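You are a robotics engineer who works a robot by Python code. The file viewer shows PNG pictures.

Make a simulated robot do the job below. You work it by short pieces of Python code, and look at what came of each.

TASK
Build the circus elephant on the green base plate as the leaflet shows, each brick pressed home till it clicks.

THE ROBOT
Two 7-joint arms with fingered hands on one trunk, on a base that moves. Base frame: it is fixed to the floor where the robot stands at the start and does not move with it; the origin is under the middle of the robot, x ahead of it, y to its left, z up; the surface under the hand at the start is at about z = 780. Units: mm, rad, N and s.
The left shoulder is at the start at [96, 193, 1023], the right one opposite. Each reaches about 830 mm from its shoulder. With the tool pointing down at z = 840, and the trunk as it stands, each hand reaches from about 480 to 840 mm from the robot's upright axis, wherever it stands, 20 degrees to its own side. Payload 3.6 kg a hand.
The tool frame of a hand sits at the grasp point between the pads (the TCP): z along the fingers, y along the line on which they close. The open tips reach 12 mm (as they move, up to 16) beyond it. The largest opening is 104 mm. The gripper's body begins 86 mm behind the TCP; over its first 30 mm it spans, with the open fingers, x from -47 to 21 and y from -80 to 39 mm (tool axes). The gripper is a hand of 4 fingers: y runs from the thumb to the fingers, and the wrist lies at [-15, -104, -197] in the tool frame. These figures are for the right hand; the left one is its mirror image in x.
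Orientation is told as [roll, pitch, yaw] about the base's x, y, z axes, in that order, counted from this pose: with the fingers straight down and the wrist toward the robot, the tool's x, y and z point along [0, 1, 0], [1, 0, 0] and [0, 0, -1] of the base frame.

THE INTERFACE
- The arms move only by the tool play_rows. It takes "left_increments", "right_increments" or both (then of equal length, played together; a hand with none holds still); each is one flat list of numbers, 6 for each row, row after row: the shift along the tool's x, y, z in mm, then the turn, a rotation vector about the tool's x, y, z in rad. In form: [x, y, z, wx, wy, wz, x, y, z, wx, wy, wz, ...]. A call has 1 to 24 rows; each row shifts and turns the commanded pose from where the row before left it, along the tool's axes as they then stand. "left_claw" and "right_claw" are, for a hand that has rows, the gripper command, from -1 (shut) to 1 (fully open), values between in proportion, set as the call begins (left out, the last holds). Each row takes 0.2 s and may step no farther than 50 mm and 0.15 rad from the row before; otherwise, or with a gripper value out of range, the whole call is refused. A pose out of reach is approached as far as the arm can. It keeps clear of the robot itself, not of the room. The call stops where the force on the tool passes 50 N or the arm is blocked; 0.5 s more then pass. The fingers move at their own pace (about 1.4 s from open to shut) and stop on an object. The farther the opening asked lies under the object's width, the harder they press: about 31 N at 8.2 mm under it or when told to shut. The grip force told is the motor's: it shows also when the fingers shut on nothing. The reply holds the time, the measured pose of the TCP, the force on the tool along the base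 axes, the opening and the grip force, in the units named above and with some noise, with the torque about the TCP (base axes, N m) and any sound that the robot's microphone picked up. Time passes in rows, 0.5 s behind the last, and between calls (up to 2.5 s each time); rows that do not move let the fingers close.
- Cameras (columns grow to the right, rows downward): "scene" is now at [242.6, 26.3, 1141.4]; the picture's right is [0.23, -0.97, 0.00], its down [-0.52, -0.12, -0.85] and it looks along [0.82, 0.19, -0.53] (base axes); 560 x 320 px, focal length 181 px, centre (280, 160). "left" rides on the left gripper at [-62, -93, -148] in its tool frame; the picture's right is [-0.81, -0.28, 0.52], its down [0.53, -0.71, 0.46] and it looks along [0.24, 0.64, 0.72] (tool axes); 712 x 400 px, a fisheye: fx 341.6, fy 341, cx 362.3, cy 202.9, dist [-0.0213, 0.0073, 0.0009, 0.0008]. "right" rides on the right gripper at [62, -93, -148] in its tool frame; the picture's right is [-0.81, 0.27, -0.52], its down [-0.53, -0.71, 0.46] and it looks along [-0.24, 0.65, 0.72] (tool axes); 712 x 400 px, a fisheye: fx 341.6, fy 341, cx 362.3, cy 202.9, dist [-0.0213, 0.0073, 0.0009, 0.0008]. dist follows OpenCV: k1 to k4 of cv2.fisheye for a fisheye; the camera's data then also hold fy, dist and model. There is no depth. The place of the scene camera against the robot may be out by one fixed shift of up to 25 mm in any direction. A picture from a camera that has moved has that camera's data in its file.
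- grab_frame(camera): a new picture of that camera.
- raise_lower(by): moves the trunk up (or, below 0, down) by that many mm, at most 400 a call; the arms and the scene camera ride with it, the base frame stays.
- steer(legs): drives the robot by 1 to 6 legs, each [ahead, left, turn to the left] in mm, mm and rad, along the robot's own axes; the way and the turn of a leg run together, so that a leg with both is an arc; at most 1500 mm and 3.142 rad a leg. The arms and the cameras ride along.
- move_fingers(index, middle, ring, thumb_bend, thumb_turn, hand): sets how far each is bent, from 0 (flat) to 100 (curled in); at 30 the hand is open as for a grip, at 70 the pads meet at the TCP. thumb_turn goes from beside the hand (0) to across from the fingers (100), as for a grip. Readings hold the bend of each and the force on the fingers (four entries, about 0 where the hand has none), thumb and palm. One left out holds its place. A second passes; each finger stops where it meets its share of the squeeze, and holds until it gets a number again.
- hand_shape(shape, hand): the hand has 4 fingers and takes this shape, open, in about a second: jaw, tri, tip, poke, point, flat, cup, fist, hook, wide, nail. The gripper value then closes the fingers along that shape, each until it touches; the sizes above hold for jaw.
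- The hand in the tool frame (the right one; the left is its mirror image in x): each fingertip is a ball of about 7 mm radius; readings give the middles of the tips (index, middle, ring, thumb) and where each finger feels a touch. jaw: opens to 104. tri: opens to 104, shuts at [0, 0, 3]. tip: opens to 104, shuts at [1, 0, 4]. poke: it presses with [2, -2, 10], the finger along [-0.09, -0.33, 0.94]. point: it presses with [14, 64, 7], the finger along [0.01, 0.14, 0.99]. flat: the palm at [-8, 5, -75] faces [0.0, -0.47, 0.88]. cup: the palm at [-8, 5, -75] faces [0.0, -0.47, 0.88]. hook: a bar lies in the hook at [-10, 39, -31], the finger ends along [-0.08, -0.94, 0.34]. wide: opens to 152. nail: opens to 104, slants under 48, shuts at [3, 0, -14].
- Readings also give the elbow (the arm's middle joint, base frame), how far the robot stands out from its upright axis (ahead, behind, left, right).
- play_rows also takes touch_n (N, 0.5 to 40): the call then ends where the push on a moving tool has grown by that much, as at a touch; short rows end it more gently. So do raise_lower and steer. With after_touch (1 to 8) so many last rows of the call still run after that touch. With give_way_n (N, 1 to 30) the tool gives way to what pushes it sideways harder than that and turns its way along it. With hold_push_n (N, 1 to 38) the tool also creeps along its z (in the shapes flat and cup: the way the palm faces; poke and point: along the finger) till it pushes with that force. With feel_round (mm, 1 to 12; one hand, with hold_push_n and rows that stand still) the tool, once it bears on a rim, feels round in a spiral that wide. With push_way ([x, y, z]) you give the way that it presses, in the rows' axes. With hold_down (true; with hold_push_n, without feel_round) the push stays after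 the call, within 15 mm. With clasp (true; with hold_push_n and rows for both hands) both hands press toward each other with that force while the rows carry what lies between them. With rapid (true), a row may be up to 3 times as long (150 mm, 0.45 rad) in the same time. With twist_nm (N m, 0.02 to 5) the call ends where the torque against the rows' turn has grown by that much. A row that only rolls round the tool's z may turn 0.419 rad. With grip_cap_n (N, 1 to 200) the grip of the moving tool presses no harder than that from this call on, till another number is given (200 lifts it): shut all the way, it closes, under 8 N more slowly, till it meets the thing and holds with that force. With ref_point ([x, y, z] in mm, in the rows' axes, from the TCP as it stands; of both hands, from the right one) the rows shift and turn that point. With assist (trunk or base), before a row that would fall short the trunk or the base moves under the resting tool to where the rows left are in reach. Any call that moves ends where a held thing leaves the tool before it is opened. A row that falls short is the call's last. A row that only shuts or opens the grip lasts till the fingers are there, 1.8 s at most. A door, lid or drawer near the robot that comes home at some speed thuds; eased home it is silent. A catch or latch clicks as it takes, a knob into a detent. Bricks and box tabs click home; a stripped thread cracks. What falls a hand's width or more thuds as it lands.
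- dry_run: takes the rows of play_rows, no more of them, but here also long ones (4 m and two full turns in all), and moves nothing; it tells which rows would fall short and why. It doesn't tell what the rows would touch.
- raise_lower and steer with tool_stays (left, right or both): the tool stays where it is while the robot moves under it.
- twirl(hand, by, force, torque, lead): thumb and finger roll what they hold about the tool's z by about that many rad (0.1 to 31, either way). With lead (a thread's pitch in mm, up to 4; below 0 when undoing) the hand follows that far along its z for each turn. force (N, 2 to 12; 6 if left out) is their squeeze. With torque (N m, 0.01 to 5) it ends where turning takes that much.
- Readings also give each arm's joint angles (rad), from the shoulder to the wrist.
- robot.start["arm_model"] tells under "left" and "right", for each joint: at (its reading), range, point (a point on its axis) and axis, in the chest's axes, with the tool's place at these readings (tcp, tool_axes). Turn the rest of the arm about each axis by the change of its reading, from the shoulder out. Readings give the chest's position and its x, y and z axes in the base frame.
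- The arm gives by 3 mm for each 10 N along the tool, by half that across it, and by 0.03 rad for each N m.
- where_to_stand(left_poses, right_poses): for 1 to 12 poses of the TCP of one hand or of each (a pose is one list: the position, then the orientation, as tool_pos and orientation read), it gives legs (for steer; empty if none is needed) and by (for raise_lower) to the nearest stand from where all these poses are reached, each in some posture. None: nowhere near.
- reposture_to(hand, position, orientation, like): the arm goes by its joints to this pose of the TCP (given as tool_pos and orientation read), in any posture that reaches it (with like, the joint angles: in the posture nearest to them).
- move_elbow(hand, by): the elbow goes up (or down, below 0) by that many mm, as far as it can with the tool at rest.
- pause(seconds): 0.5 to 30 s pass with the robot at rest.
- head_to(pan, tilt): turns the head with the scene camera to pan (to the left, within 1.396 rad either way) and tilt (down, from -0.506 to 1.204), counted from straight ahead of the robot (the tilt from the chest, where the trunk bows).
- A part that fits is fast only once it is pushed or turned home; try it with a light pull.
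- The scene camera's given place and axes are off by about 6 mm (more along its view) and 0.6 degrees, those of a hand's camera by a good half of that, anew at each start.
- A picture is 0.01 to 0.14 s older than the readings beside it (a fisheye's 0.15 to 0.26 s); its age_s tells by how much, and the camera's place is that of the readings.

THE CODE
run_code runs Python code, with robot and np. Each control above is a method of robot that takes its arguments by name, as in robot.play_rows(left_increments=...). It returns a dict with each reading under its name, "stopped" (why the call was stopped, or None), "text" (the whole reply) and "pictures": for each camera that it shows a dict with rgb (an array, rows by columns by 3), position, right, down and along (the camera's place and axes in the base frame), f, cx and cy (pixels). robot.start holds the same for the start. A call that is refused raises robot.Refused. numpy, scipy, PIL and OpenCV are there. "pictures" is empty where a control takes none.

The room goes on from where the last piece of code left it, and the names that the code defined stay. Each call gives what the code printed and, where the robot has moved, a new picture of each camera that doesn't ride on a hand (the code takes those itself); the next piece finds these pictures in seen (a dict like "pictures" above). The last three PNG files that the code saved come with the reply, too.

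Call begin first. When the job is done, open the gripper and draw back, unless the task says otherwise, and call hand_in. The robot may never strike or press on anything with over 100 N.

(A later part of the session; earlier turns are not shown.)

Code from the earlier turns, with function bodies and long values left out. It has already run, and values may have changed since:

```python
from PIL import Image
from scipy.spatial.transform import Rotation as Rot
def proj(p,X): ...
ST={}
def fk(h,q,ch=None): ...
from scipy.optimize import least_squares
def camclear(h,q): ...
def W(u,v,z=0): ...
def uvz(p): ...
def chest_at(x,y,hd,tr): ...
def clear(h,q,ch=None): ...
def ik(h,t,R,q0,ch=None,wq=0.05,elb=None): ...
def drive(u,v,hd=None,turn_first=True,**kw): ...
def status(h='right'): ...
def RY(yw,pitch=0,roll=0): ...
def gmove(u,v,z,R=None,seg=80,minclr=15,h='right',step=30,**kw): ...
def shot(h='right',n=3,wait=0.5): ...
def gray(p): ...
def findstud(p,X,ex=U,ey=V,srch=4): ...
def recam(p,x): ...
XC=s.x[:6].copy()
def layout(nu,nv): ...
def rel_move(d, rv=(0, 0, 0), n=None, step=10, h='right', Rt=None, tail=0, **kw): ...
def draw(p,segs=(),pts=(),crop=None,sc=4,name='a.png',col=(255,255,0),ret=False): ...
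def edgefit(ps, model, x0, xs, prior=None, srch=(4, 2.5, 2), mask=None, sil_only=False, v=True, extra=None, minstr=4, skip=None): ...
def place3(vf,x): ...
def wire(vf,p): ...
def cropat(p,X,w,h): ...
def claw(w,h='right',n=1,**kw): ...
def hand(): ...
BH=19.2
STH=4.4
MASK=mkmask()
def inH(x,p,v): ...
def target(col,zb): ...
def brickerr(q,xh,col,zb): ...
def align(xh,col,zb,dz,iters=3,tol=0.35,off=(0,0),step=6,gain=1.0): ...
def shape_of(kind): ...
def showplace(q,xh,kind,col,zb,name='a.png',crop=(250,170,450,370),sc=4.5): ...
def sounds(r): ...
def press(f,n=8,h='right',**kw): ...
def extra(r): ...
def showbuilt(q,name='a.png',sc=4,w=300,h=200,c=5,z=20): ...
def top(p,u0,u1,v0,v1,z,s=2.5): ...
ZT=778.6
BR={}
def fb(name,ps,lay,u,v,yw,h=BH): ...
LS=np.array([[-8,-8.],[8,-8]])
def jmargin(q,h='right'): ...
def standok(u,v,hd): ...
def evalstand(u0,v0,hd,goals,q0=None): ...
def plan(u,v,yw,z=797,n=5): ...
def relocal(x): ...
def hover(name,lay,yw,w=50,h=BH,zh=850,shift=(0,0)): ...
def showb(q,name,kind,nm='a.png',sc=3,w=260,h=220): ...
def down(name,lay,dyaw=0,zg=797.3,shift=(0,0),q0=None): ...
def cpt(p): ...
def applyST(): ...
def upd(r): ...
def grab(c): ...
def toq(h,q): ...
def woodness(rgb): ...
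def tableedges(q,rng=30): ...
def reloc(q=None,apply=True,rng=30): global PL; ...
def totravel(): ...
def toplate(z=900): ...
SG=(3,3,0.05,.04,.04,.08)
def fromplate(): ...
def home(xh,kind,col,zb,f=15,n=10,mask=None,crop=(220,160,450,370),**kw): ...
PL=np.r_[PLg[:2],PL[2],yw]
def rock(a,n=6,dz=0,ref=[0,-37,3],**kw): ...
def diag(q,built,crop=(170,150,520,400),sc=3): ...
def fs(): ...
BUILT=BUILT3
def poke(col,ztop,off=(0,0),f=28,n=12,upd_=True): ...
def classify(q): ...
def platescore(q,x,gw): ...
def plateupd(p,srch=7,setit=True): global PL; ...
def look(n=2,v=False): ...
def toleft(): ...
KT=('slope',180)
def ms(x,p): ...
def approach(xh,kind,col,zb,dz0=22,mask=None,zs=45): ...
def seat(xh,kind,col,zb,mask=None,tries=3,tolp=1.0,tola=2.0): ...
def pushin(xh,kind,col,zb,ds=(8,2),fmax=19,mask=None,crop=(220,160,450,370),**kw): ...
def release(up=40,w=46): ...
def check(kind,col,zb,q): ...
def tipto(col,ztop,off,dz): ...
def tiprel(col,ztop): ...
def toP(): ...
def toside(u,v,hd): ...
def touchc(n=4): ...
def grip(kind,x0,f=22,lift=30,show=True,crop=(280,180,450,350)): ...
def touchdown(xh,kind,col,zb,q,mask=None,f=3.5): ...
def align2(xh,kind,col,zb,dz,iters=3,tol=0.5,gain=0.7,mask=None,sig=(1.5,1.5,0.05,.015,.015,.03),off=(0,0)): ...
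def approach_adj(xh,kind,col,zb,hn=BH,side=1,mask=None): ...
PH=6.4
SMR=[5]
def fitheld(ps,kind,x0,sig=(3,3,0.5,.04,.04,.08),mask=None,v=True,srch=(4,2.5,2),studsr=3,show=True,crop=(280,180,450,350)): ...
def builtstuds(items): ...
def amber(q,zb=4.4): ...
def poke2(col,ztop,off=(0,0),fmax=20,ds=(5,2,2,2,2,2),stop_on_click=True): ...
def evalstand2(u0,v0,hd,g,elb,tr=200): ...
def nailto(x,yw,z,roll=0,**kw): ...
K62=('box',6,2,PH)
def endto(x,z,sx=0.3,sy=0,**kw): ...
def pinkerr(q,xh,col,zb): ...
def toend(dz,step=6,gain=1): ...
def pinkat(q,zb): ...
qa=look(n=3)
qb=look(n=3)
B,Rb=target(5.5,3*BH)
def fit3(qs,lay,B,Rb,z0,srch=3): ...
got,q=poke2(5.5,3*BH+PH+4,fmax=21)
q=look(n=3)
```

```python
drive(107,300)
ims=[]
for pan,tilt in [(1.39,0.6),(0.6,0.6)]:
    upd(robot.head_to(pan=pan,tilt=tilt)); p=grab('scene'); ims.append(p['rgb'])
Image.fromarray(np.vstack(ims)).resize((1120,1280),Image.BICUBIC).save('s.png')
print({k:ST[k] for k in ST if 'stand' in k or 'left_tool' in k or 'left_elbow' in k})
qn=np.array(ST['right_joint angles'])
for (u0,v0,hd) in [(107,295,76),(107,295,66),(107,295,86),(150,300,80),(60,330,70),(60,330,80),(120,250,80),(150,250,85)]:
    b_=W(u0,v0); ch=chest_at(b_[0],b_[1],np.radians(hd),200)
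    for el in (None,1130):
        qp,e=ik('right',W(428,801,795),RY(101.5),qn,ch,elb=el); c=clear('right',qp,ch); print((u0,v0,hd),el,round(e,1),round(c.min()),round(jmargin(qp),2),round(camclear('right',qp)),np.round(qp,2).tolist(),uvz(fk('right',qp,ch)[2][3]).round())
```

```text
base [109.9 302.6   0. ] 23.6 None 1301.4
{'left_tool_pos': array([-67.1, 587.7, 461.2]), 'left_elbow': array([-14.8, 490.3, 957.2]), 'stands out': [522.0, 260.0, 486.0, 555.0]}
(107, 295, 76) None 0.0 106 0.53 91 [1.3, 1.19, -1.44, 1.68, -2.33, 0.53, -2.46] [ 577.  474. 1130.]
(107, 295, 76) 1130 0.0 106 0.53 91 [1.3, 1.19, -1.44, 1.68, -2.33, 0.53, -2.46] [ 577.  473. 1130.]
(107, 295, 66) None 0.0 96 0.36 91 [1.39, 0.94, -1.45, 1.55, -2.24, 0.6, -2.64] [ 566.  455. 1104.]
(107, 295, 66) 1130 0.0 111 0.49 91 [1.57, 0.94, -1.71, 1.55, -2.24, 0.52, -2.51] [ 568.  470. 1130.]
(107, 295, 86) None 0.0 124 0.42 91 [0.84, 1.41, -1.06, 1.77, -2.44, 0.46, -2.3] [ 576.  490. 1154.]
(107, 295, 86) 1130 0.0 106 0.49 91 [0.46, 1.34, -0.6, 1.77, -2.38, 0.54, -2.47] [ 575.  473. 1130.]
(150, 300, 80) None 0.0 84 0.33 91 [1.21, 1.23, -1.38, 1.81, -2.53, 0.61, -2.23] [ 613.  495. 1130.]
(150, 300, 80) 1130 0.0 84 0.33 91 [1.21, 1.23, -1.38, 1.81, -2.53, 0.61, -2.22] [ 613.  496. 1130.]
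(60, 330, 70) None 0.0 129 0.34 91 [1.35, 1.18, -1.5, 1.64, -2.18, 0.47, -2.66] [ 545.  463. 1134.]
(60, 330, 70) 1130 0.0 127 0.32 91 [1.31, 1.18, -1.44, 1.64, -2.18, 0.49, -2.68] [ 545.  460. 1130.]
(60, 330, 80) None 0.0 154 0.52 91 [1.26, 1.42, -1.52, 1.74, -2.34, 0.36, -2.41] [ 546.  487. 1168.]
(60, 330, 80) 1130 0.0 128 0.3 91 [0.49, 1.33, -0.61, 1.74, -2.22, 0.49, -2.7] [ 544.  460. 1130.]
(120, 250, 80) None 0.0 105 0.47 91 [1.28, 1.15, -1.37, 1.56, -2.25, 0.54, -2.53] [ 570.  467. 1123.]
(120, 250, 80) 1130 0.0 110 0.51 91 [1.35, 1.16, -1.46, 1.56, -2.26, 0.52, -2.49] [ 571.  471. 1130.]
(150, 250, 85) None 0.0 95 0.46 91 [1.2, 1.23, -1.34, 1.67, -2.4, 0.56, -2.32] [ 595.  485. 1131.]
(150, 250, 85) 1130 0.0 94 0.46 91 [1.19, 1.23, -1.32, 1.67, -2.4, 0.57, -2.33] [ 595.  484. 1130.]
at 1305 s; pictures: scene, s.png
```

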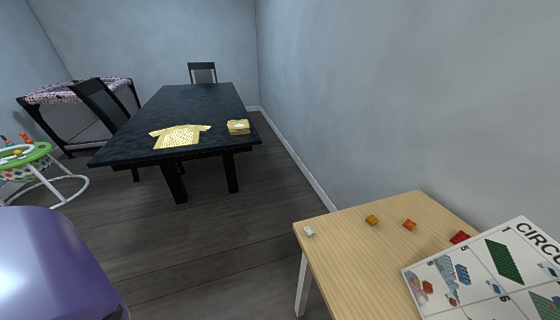

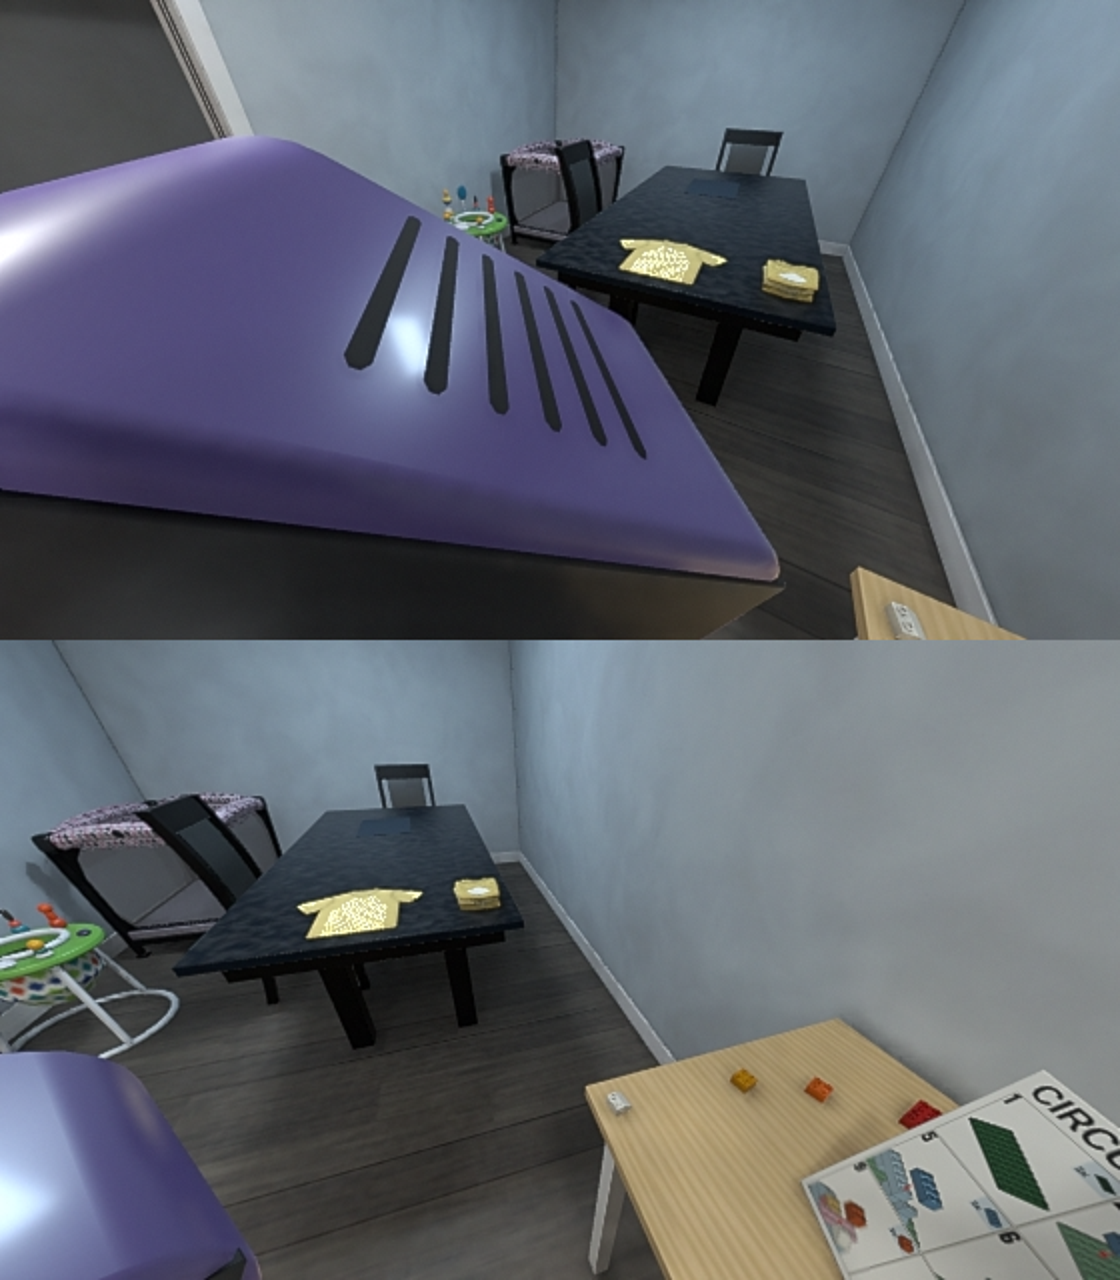

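```python
pl=grab('left')
drive(107,300,48)
upd(robot.head_to(pan=0.75,tilt=0.45)); p=grab('scene')
for X in [W(-300,300,0),W(-450,200,0),W(-450,500,0),W(-700,500,0)]: print(proj(p,X).round(), (proj(pl,X)).round())
Image.fromarray(p['rgb']).resize((1120,640),Image.BICUBIC).save('s.png'); Image.fromarray(pl['rgb']).save('l.png'); Image.fromarray(grab('left')['rgb']).save('l2.png')
```

```text
base [107.5 297.7   0. ] 48.5 None 1307.0
[132. 579.] [424. 383.]
[ 54. 628.] [355. 416.]
[153. 437.] [352. 284.]
[110. 408.] [259. 280.]
at 1308 s; pictures: scene, s.png, l.png, l2.png
```

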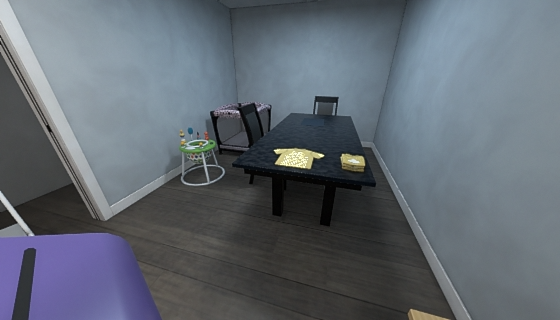

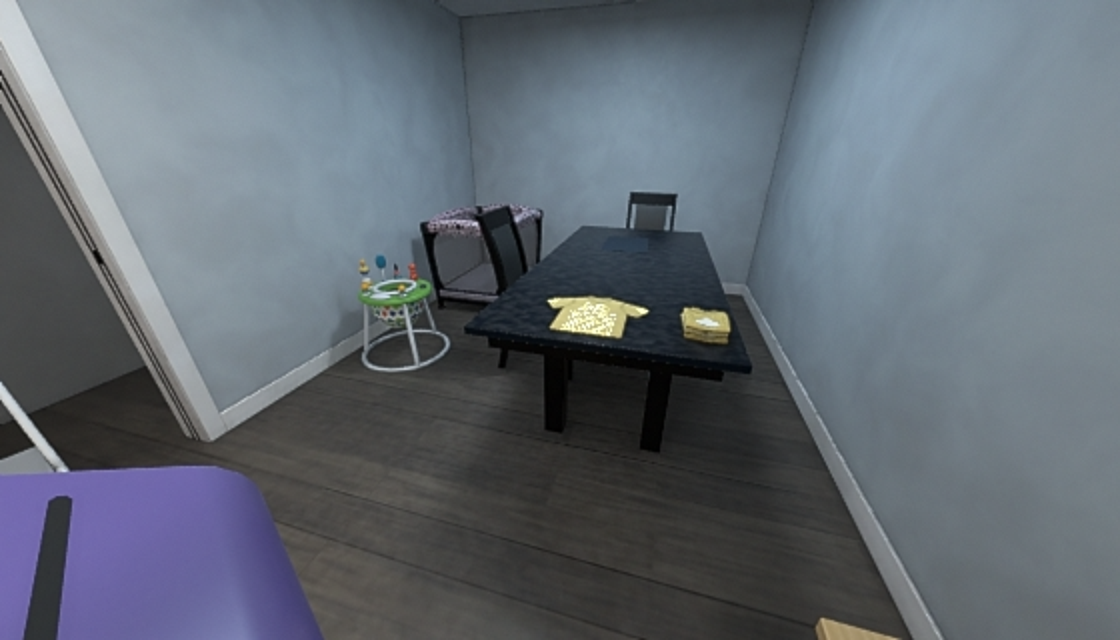

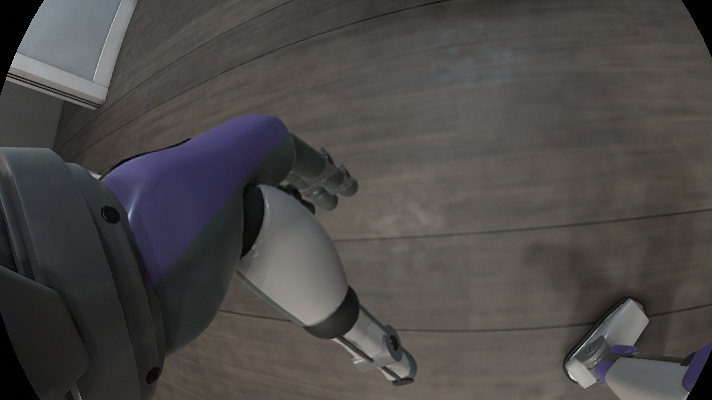

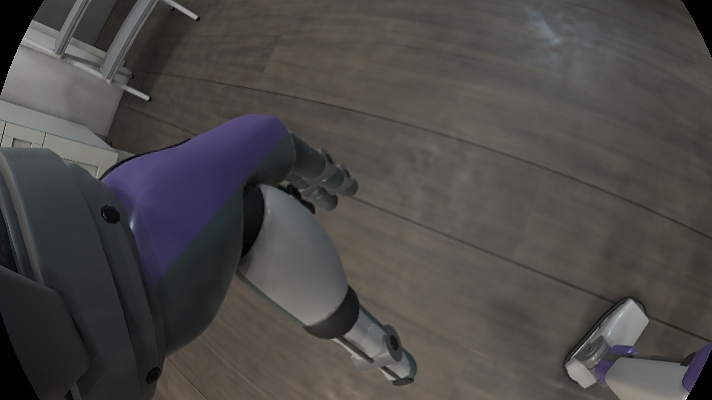

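```python
drive(105,300,78); upd(robot.head_to(pan=-0.4,tilt=0.9)); status()
ok=gmove(420,790,1000,RY(100),minclr=40)
ok=ok and gmove(425,790,900,RY(101),minclr=40)
q=recam(shot(),XC); gray(q)
showb(q,'white',KT,w=400,h=300,sc=3)
```

```text
base [100.8 299.5   0. ] 78.2 None 1310.5
uvz [ 378.   785.2 1160.5] ori [0.012, -0.005, 1.449] F [-0.4 -0.5  0.1] w 48.2 g 0.0 clr 182 6 cam 91 elb [ 574.  503. 1233.] q [1.98, 1.27, -1.08, 2.1, -1.86, 1.62, -2.21] 
uvz [ 420.4  790.3 1000.3] ori [-0.002, -0.005, 1.742] F [ 0.9 -0.1  0.3] w 48.2 g 0.0 clr 135 6 cam 91 elb [ 601.  441. 1209.] q [1.6, 1.49, -1.24, 2.06, -1.96, 0.96, -2.58] 
uvz [425.5 789.7 899.9] ori [0.004, 0.006, 1.767] F [ 0.1 -0.2  0.6] w 48.2 g 0.1 clr 122 6 cam 91 elb [ 594.  452. 1186.] q [1.4, 1.44, -1.35, 1.96, -2.15, 0.71, -2.52]
at 1317 s; pictures: scene, a.png
```

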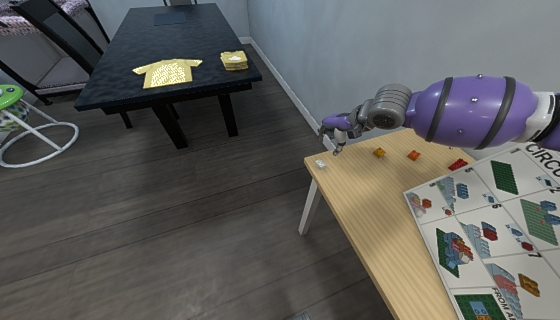

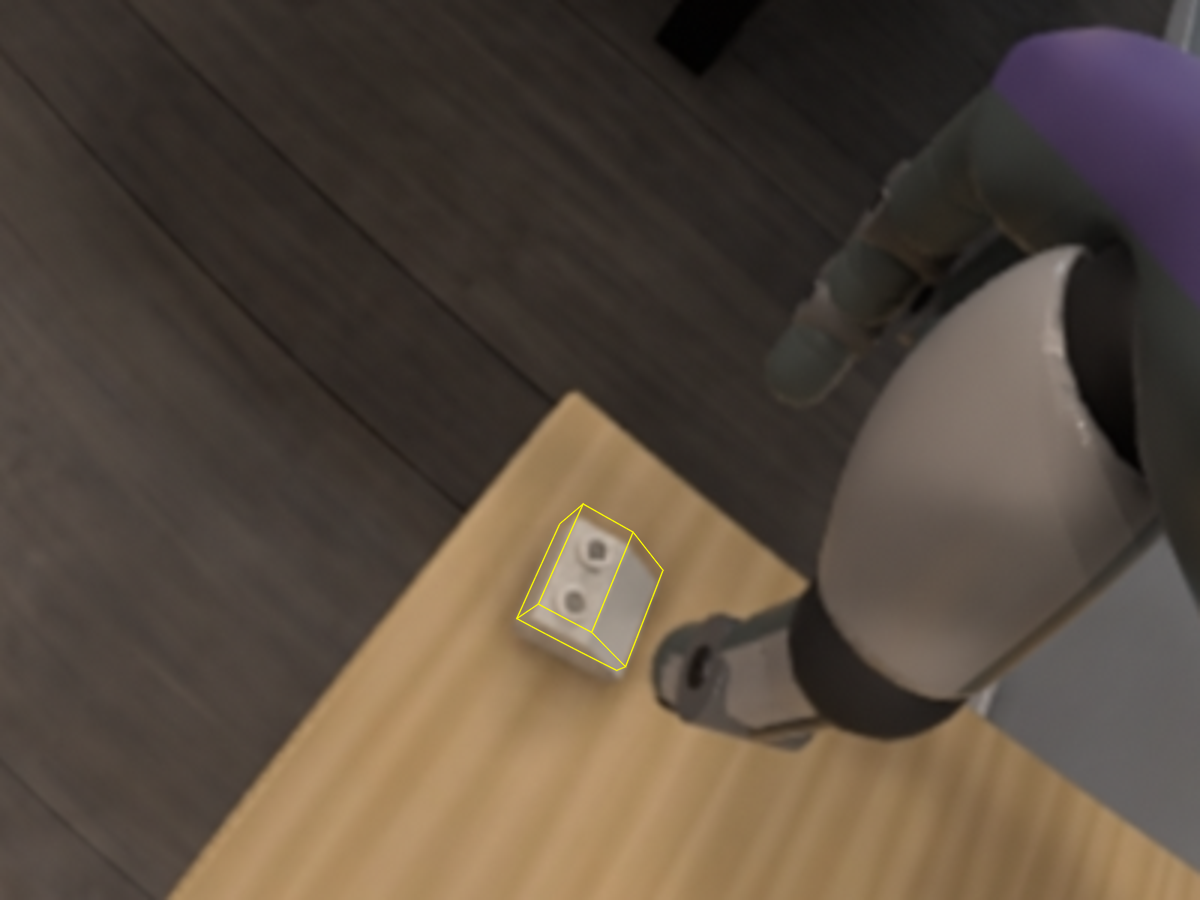

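```python
q,ok=hover('white',-LS,101.5,w=50,zh=850)
(vv,ff),sl=shape_of(KT); x=BR['white']
xe=edgefit([q],lambda y,p: place3((vv,ff),[y[0],y[1],ZT,y[2]]),[x[0],x[1],x[3]],[1,1,.03],srch=(3,2),mask=MASK,minstr=2.5); print(xe[:2],np.degrees(xe[2]))
showb(q,'white',KT,w=220,h=180,sc=5)
```

```text
uvz [428.1 802.4 900.2] ori [-0.002, -0.003, 1.764] F [-0.2 -0.5 -0.5] w 48.2 g 0.0 clr 123 6 cam 91 elb [ 591.  456. 1180.] q [1.41, 1.41, -1.34, 1.92, -2.13, 0.71, -2.55] 
uvz [441.3 794.8 849.6] ori [-0.001, -0.001, 1.776] F [0.6 0.5 0.6] w 48.2 g 0.1 clr 119 6 cam 91 elb [ 589.  461. 1175.] q [1.39, 1.39, -1.47, 1.83, -2.2, 0.56, -2.53] 
fit [428.27, 799.09, 801.8] yaw 100.3 n 2 rms 0.02
edgefit [428.261, 799.059, 1.771] n 91 med 0.15
[428.3 799.1] 101.48976801122306
at 1319 s; pictures: scene, a.png
```

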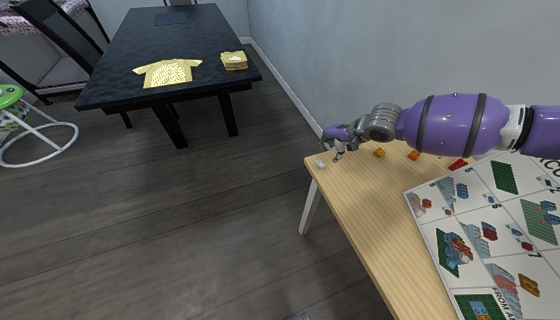

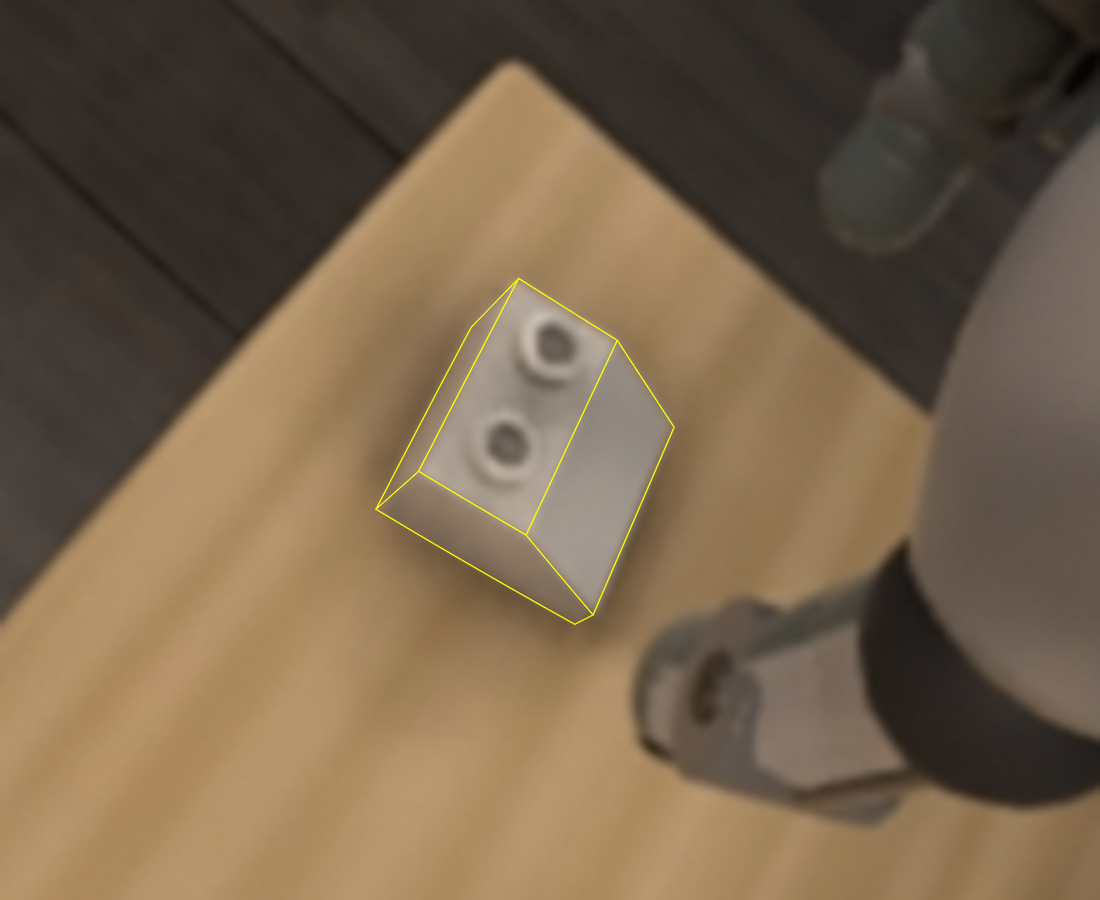

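```python
BR['white'][3]=xe[2]
yw0=xe[2]
q,ok=down('white',-LS,shift=(0,0),zg=794.5); print(np.degrees(BR['white'][3]))
if ok:
    xh,q2=grip(KT,[0,0,0,0,0,0],f=21)
```

```text
fit [427.98, 799.88, 801.8] yaw 102.08 n 2 rms 0.02
uvz [428.8 801.3 795.5] ori [0.0, 0.001, 1.768] F [-0.6 -0.3 -0.8] w 48.2 g 0.0 clr 116 6 cam 91 elb [ 576.  482. 1143.] q [1.28, 1.26, -1.47, 1.71, -2.38, 0.49, -2.39] 
tool [426.7 798.5 795. ] [  0.    0.1 101.3] brick [428.  799.9]
102.08390153543914
{'wrist_force': [-0.6, 0.7, 0.5], 'moment': [0.01, -0.01, 0.01], 'width': 22.1, 'finger_force': 20.7, 'bend': [60.0, 100.0, 100.0, 60.0, 100.0], 'finger forces': [21.4, 0.0, 0.1, 0.1, 21.5, 0.0], 'fingertips': [[1.8, 19.1, 4.6], [-8.2, -1.5, -57.8], [-24.5, -4.0, -66.3], [2.0, -20.7, 3.1]], 'touch': [[2.0, 15.4, 3.7], None, None, [2.3, -17.3, 3.1]]} []
touch centre -0.9875
held [-0.49, 0.56, -17.04] rot deg [1.05, 0.83, 0.45] studs 2 res [ 0.5 -0.1 -0.   0.7]
at 1333 s; pictures: scene, a.png
```

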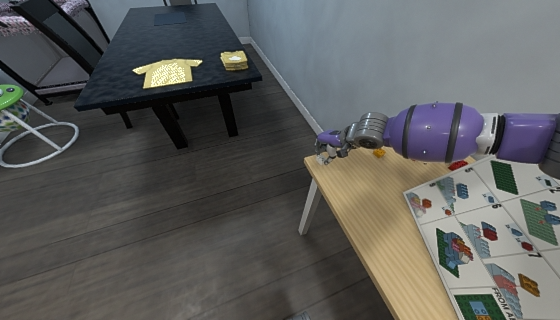

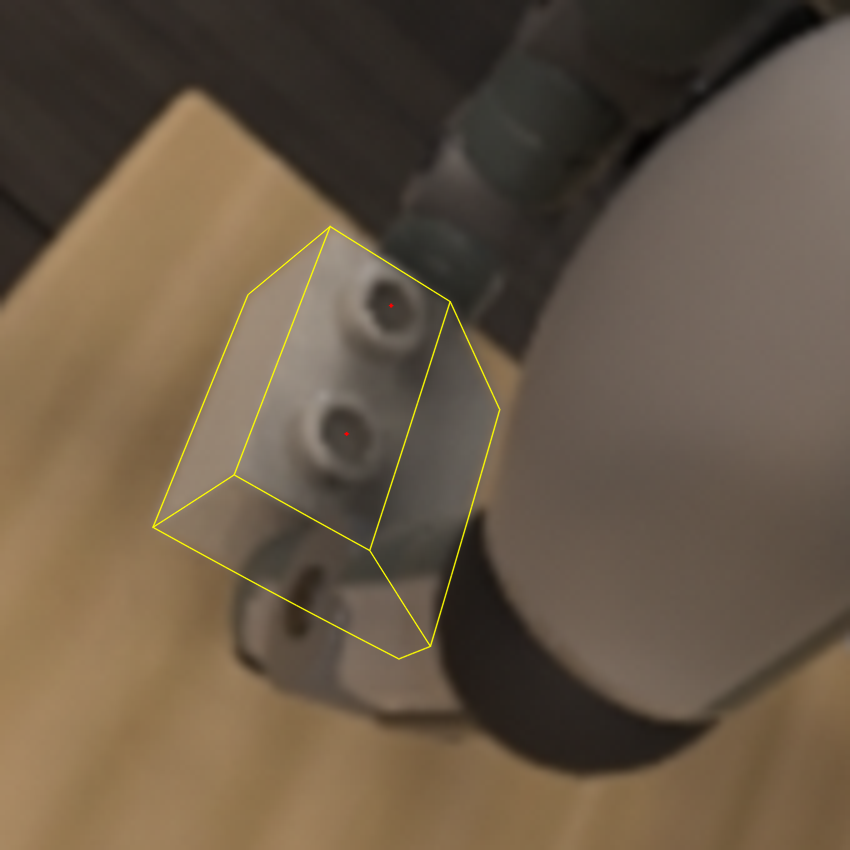

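```python
print(totravel()); fs()
drive(107,300,25); upd(robot.head_to(pan=0,tilt=0.9)); drive(205,300); drive(243,298); status(); fs()
ok=toplate(930)
p=shot(n=2); q=recam(p,XC); gray(q); xh=fitheld([q],KT,xh,sig=SG,show=False); hand()
q=look(v=True); print(PL); showbuilt(q,c=5,z=50,w=320,h=260,sc=3.5)
```

```text
uvz [427.5 803.  949.1] ori [-0.002, -0.001, 1.768] F [ 0.3  0.4 -1. ] w 21.6 g 21.1 clr 129 6 cam 91 elb [ 593.  450. 1194.] q [1.51, 1.44, -1.3, 1.96, -2.01, 0.83, -2.62] 
uvz [ 369.4  788.8 1159.8] ori [0.007, -0.002, 1.454] F [-0.3  0.7 -0.3] w 21.6 g 21.1 clr 185 6 cam 91 elb [ 570.  514. 1232.] q [1.96, 1.24, -1.06, 2.09, -1.87, 1.64, -2.2] 
True
[20.8, 0.1, 0.0, 0.0, 20.8, 0.0] [-0.1, 0.8, -0.3] [[2.3, 14.6, 3.6], None, None, [1.8, -17.2, 3.3]]
base [109.9 301.    0. ] 24.5 None 1341.3
base [204.4 303.1   0. ] 24.4 None 1344.2
base [242.7 296.4   0. ] 24.7 None 1345.5
uvz [ 794.5  370.4 1160.5] ori [0.007, -0.001, 0.52] F [ 0.5  0.4 -0.4] w 21.6 g 20.7 clr 132 3 cam 91 elb [ 690.   46. 1233.] q [1.96, 1.24, -1.06, 2.09, -1.87, 1.64, -2.2] 
[20.4, 0.1, 0.0, 0.0, 20.4, 0.1] [0.6, 0.3, -0.4] [[2.5, 15.4, 4.5], None, None, [1.8, -17.9, 3.7]]
uvz [ 849.9  258.  1151.3] ori [0.006, 0.005, 0.169] F [ 1.  -0.   0.1] w 21.7 g 21.2 clr 148 3 cam 91 elb [ 649.  -17. 1231.] q [1.9, 1.48, -1.04, 2.03, -1.93, 1.64, -2.17] 
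uvz [876.3 227.  999.3] ori [0.003, 0.002, 0.004] F [-0.6 -0.3  0.3] w 21.6 g 21.3 clr 120 13 cam 91 elb [ 631.  -41. 1218.] q [1.58, 1.58, -1.25, 2.04, -2.21, 1.26, -1.87] 
uvz [896.9 198.9 928.2] ori [-0.006, -0.001, -0.004] F [-1.3  0.4  0.3] w 21.6 g 20.8 clr 104 10 cam 91 elb [ 626.  -40. 1211.] q [1.44, 1.58, -1.34, 1.92, -2.33, 1.03, -1.82] 
held [-0.12, 0.22, -17.04] rot deg [1.35, 0.53, 0.91] studs 2 res [ 0.9 -0.1 -0.   0.1]
{'wrist_force': [0.7, 0.6, -0.3], 'moment': [0.04, -0.01, 0.02], 'width': 21.6, 'finger_force': 20.8, 'bend': [61.0, 100.0, 100.0, 60.0, 100.0], 'finger forces': [21.1, 0.0, 0.0, 0.1, 21.2, 0.1], 'fingertips': [[1.3, 18.1, 4.0], [-8.2, -1.5, -57.8], [-24.5, -4.0, -66.3], [0.6, -21.1, 2.4]], 'touch': [[1.1, 14.7, 3.8], None, None, [1.0, -16.3, 2.8]]} []
platefix n 20 rms 0.14 dx [ 0.8 -2.6  0.7] [-0.0081, -0.0036, -0.0034]
[899.2 244.7 788.8   0. ]
at 1352 s; pictures: scene, a.png
```

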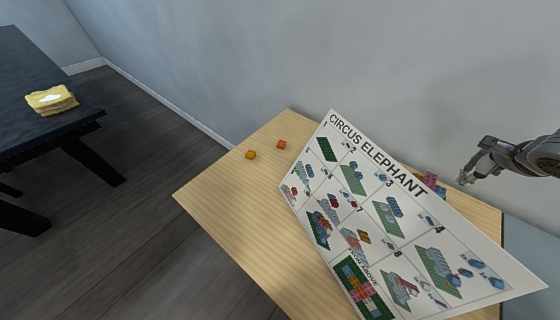

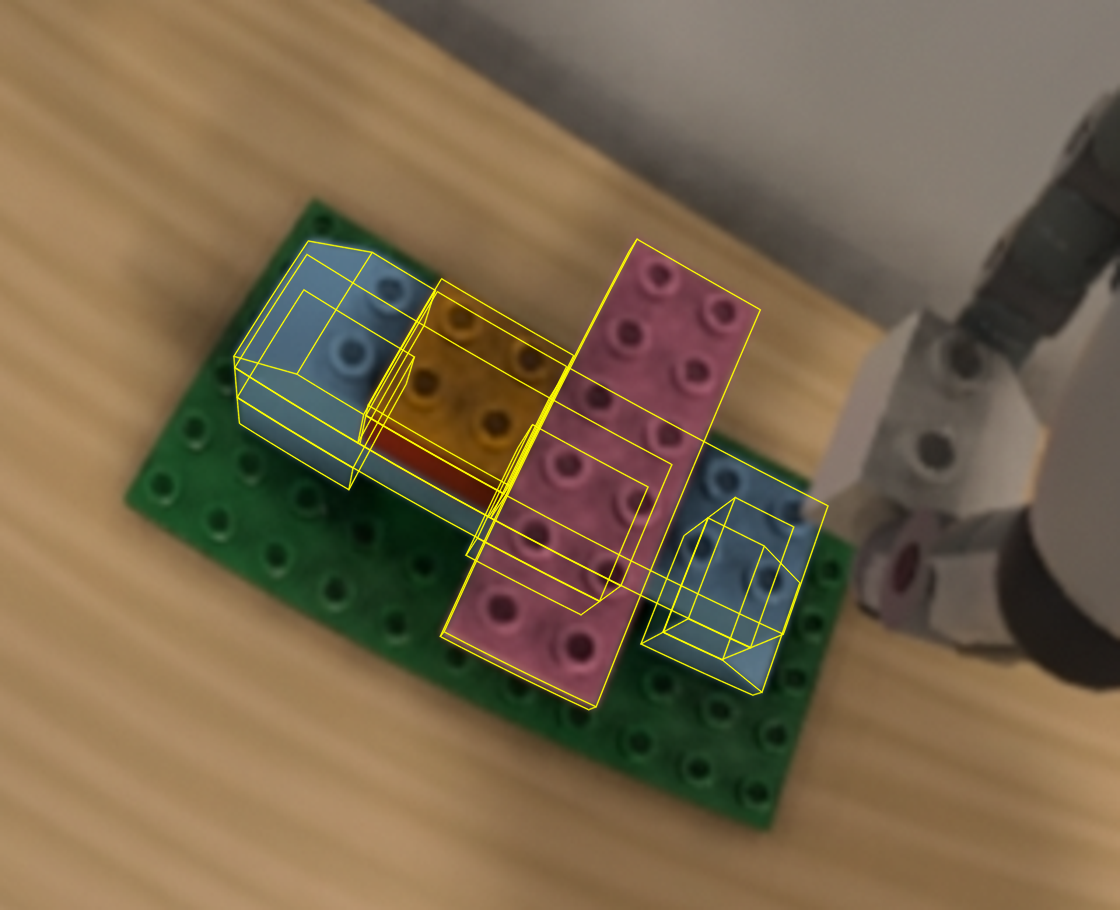

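```python
xh,q=approach_adj(xh,KT,7.5,3*BH,hn=PH+4,side=-1)
xh2,q=touchdown(xh,KT,7.5,3*BH,q); hand()
showplace(q,xh2,KT,7.5,3*BH,crop=(240,170,450,370),sc=5)
```

```text
held [-0.15, 0.19, -17.04] rot deg [1.27, 0.57, 0.96] studs 2 res [ 0.9 -0.1 -0.   0.1]
uvz [899.6 201.1 896.8] ori [-0.018, -0.009, 0.027] F [ 0.4 -0.3  0.1] w 21.6 g 20.8 clr 92 10 cam 91 elb [ 638.  -31. 1201.] q [1.39, 1.53, -1.38, 1.87, -2.41, 0.96, -1.78] 
 err [-2.28, -2.89, 37.4] [0.1, 0.37, -0.14] held [-0.21, 0.19] [1.4, 0.7, 0.9]
 err [0.9, -0.18, 19.74] [0.83, 0.08, -3.16] held [-0.44, 1.4] [2.3, 0.6, -2.6]
 err [-1.12, -2.08, 19.9] [0.37, -0.72, -0.08] held [-0.34, 0.82] [2.3, 0.4, -1.5]
 err [-0.99, -2.0, 19.96] [0.25, -0.62, 0.07] held [-0.38, 0.8] [2.2, 0.4, -1.3]
 err [0.73, -1.52, 6.62] [-0.46, 0.12, -0.07] held [-0.46, 0.79] [1.9, 0.6, -1.5]
 err [0.63, -2.62, 6.89] [-1.21, 0.15, 3.04] held [-0.37, -0.29] [1.1, 0.8, 1.6]
 err [1.34, -0.53, 7.42] [-0.61, 0.83, 1.95] held [-0.37, -0.44] [1.0, 0.8, 2.3]
 err [-0.76, -0.12, 7.81] [-0.13, -0.54, -1.73] held [-0.13, 0.19] [1.1, 0.9, 0.4]
 err [-0.17, -0.52, 7.6] [0.52, 0.05, -0.75] held [-0.23, 0.24] [1.2, 0.9, 0.3]
held [-0.2, 0.21, -17.04] rot deg [1.16, 0.89, 0.36] studs 2 res [ 0.1 -0.5 -0.4  0.1]
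at touch [0.37, -1.12, 4.53] [0.16, 0.17, -0.37] True [-0.26, 0.2, 0.65]
{'wrist_force': [-0.3, -0.1, 0.3], 'moment': [0.02, 0.04, 0.01], 'width': 21.4, 'finger_force': 20.8, 'bend': [61.0, 100.0, 100.0, 60.0, 100.0], 'finger forces': [21.8, 0.0, 0.0, 0.0, 22.1, 0.1], 'fingertips': [[1.3, 18.1, 4.0], [-8.2, -1.5, -57.8], [-24.5, -4.0, -66.3], [0.8, -20.6, 2.6]], 'touch': [[1.4, 15.0, 3.9], None, None, [0.9, -16.3, 3.2]]} []
at 1366 s; pictures: scene, a.png
```

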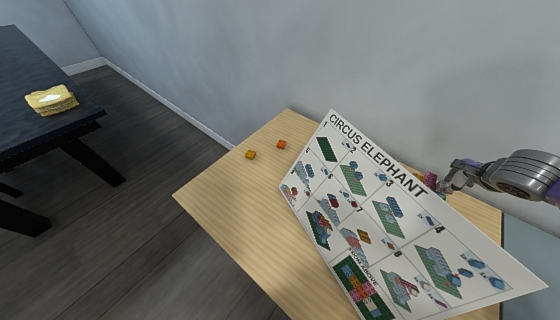

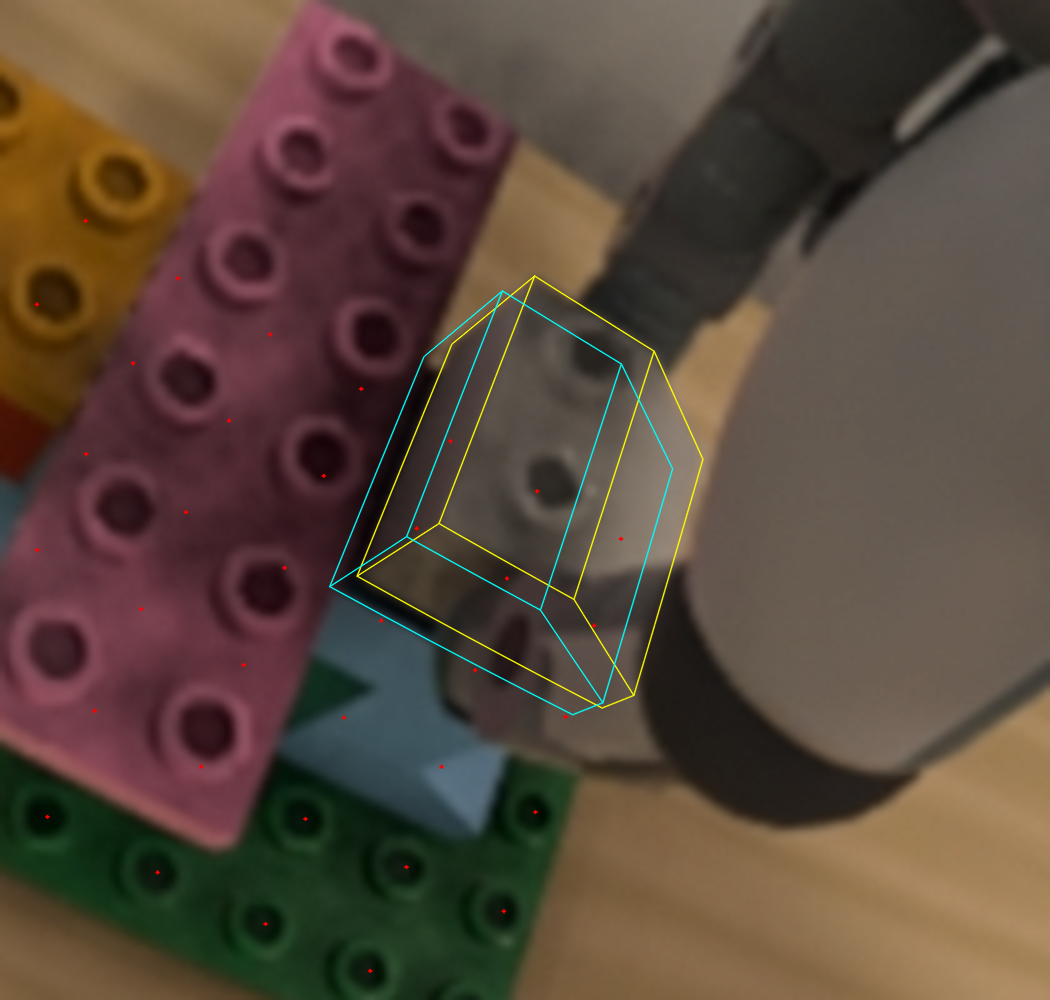

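```python
def pinkref(q):
    B,Rb=target(5.5,3*BH); o=[]
    for X in builtstuds([(K62,5.5,3*BH)]):
        uv=proj(q,X).astype(int)
        if MASK[uv[1]-6:uv[1]+7,uv[0]-6:uv[0]+7].any(): continue
        a,s_,Y=findstud(q,X,srch=2.5)
        if s_>0.65: o.append((Rb.T@(Y-X))[:2])
    o=np.array(o); print('pinkref',np.median(o,0).round(2),len(o)); return np.median(o,0)
ref=pinkref(q); e,a=brickerr(q,xh2,7.5,3*BH); d=ref-e[:2]; print(d)
rel_move([0,0,1.5],n=1); rel_move([d[0]*0.8,d[1]*0.8,0],n=1)
r=rel_move([0,0,-4],step=0.7,touch_n=3.5)
q=look(); xh2=fitheld([q],KT,xh2,sig=SG,show=False); e,a=brickerr(q,xh2,7.5,3*BH); ref=pinkref(q); print('at touch',e.round(2),a.round(2),ST['right_mean force'])
showplace(q,xh2,KT,7.5,3*BH,crop=(240,170,450,370),sc=5)
```

```text
pinkref [-0.   0.4] 12
[-0.4  1.5]
held [-0.13, 0.07, -17.04] rot deg [0.65, 0.99, 0.3] studs 2 res [ 0.1 -0.6 -0.5  0. ]
pinkref [0.2 0.3] 12
at touch [ 1.2 -0.1  3.9] [-0.2  0.7 -0.4] [0.23, 0.33, 1.58]
at 1369 s; pictures: scene, a.png
```

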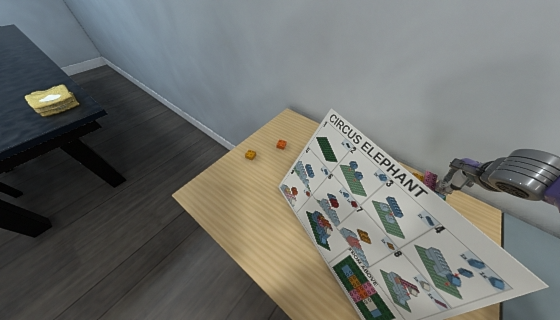

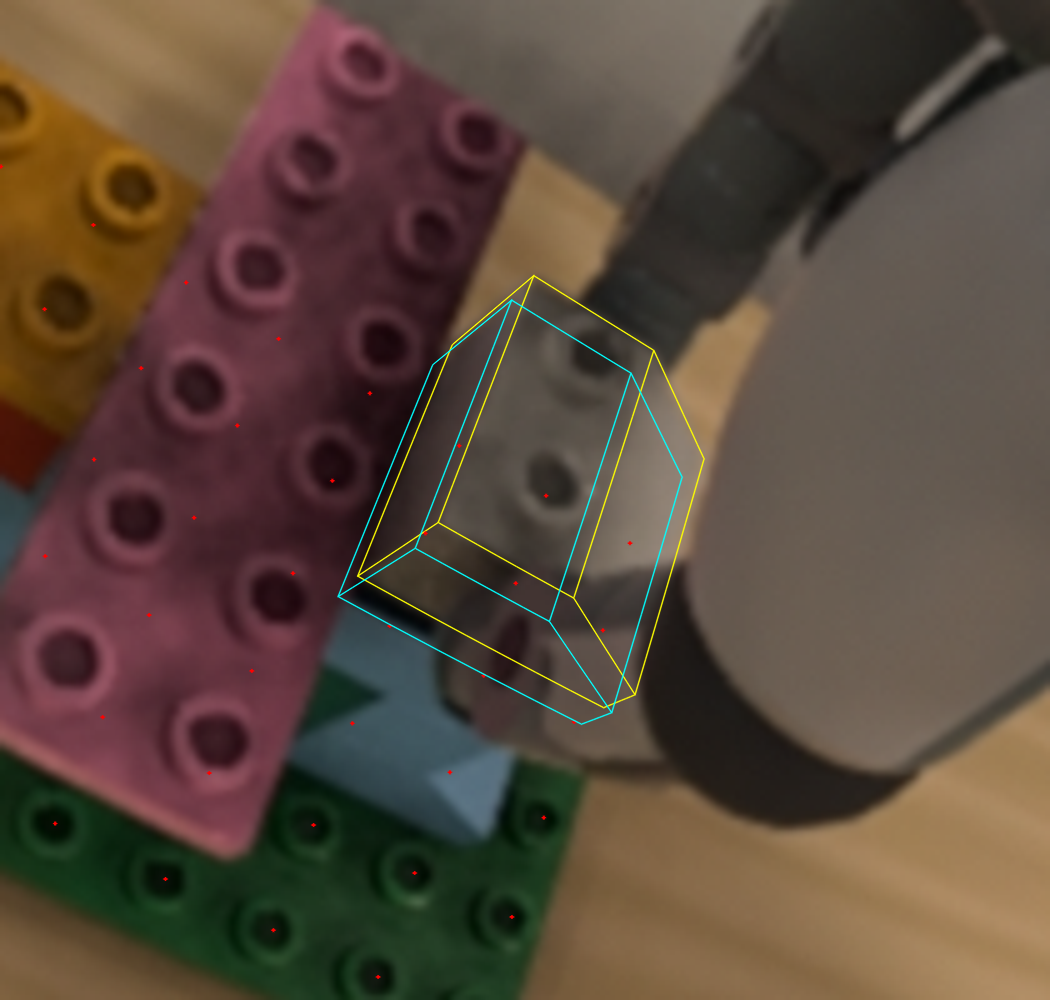

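```python
rel_move([0,0,1.3],n=1); rel_move([-1.0,0.1,0],n=1)
r=rel_move([0,0,-4],step=0.7,touch_n=3.5)
q=look(); xh2=fitheld([q],KT,xh2,sig=SG,show=False); e,a=brickerr(q,xh2,7.5,3*BH); ref=pinkref(q); print('at touch',e.round(2),a.round(2),ST['right_mean force'])
if np.hypot(*(e[:2]-ref))<0.85 and abs(a[2])<2:
    r,xh3,q=pushin(xh2,KT,7.5,3*BH,ds=(5,2,2),fmax=16)
else: showplace(q,xh2,KT,7.5,3*BH,crop=(240,170,450,370),sc=5)
```

```text
held [-0.47, 0.34, -17.05] rot deg [0.54, 0.56, -0.56] studs 2 res [ 0.  -0.6 -0.4 -0.1]
pinkref [0.2 0.1] 12
at touch [0.2 0.2 3. ] [-0.2  0.3 -0.6] [-0.13, -0.17, 1.03]
F [-2.3, 1.0, 10.1] 21.7
F [-1.7, 0.7, 9.7] 21.7
>>> HEARD click
F [-1.9, -2.4, 12.1] 24.3
uvz [902.4 202.9 857.7] ori [-0.01, -0.017, 0.03] F [-1.2 -2.8 12.1] w 24.3 g 21.3 clr 81 10 cam 91 elb [ 645.  -23. 1186.] q [1.31, 1.47, -1.4, 1.79, -2.5, 0.88, -1.7] 
{'wrist_force': [-1.9, -2.4, 12.1], 'moment': [0.04, 0.03, -0.2], 'width': 24.3, 'finger_force': 21.3, 'bend': [61.0, 100.0, 100.0, 59.0, 100.0], 'finger forces': [22.1, 0.0, 0.0, 0.0, 23.5, 0.0], 'fingertips': [[5.8, 18.3, 3.8], [-8.2, -1.5, -57.8], [-24.5, -4.0, -66.3], [2.9, -21.6, 2.7]], 'touch': [[5.8, 15.1, 3.3], None, None, [2.4, -17.2, 2.3]]} [('heard', 'click')]
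held [0.18, 1.35, -17.05] rot deg [-2.33, 1.35, 0.95] studs 2 res [-0.  -0.9 -0.8 -0.7]
pressed [0.61, -1.24, -0.77] [-3.03, 0.43, -0.2] [-1.43, -1.63, 10.11]
at 1375 s; pictures: scene, a.png
```

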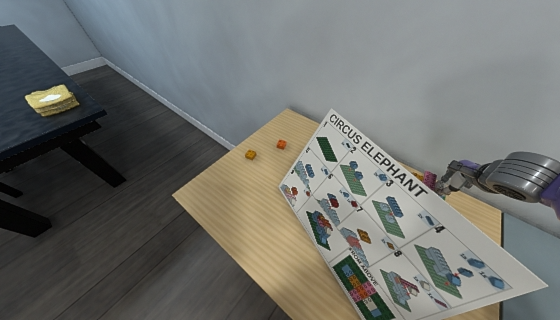

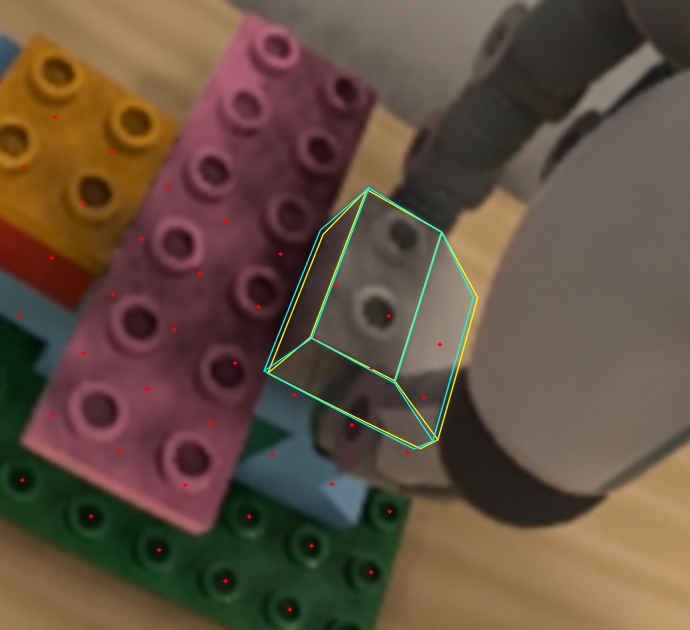

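```python
release(up=40,w=46); BUILT.append((KT,7.5,3*BH))
gmove(890,170,905,RY(0),minclr=30); q=look(n=3); ref=pinkref(q); check(KT,7.5,3*BH,q); print(PL)
def fit6(q,kind,col,zb,mask=MASK):
    (vv,ff),sl=shape_of(kind); B,Rb=target(col,zb)
    x=edgefit([q],lambda y,p:(B+(y[:3]+vv@Rot.from_rotvec(y[3:]).as_matrix().T)@Rb.T,ff),np.zeros(6),[1,1,1,.03,.03,.03],prior=np.array([1,1,.3,3,3,3]),srch=(3,2),mask=mask,minstr=2.5,v=False); print(x[:3].round(2),np.degrees(x[3:]).round(1)); return x
fit6(q,KT,7.5,3*BH)
B,Rb=target(7.5,3*BH); (vv,ff),sl=shape_of(KT)
draw(q,wire((B+vv@Rb.T,ff),q),crop=cropat(q,B,180,150),sc=6); draw(q,crop=cropat(q,B,180,150),sc=6,name='b.png')
```

```text
open 45.8 [0.6, 0.1, 0.5] [0.0, 0.0, 0.1, 0.0, 0.0, 0.0]
None [0.0, 0.0, 0.0, 0.0, 0.0, 0.1]
uvz [891.4 170.  903.6] ori [0.002, 0.0, 0.001] F [-1.  -0.2  0.1] w 45.8 g 0.1 clr 101 10 cam 91 elb [ 617.  -49. 1221.] q [1.33, 1.64, -1.34, 1.91, -2.37, 0.9, -1.78] 
pinkref [ 0.4 -0. ] 10
check 7.5 57.599999999999994 du,dv [0.7 0.1] yaw 1.2
[901.5 243.6 788.8  -0. ]
[0.1 0.  0.7] [-1.7  0.3  0.2]
at 1382 s; pictures: scene, a.png, b.png
```

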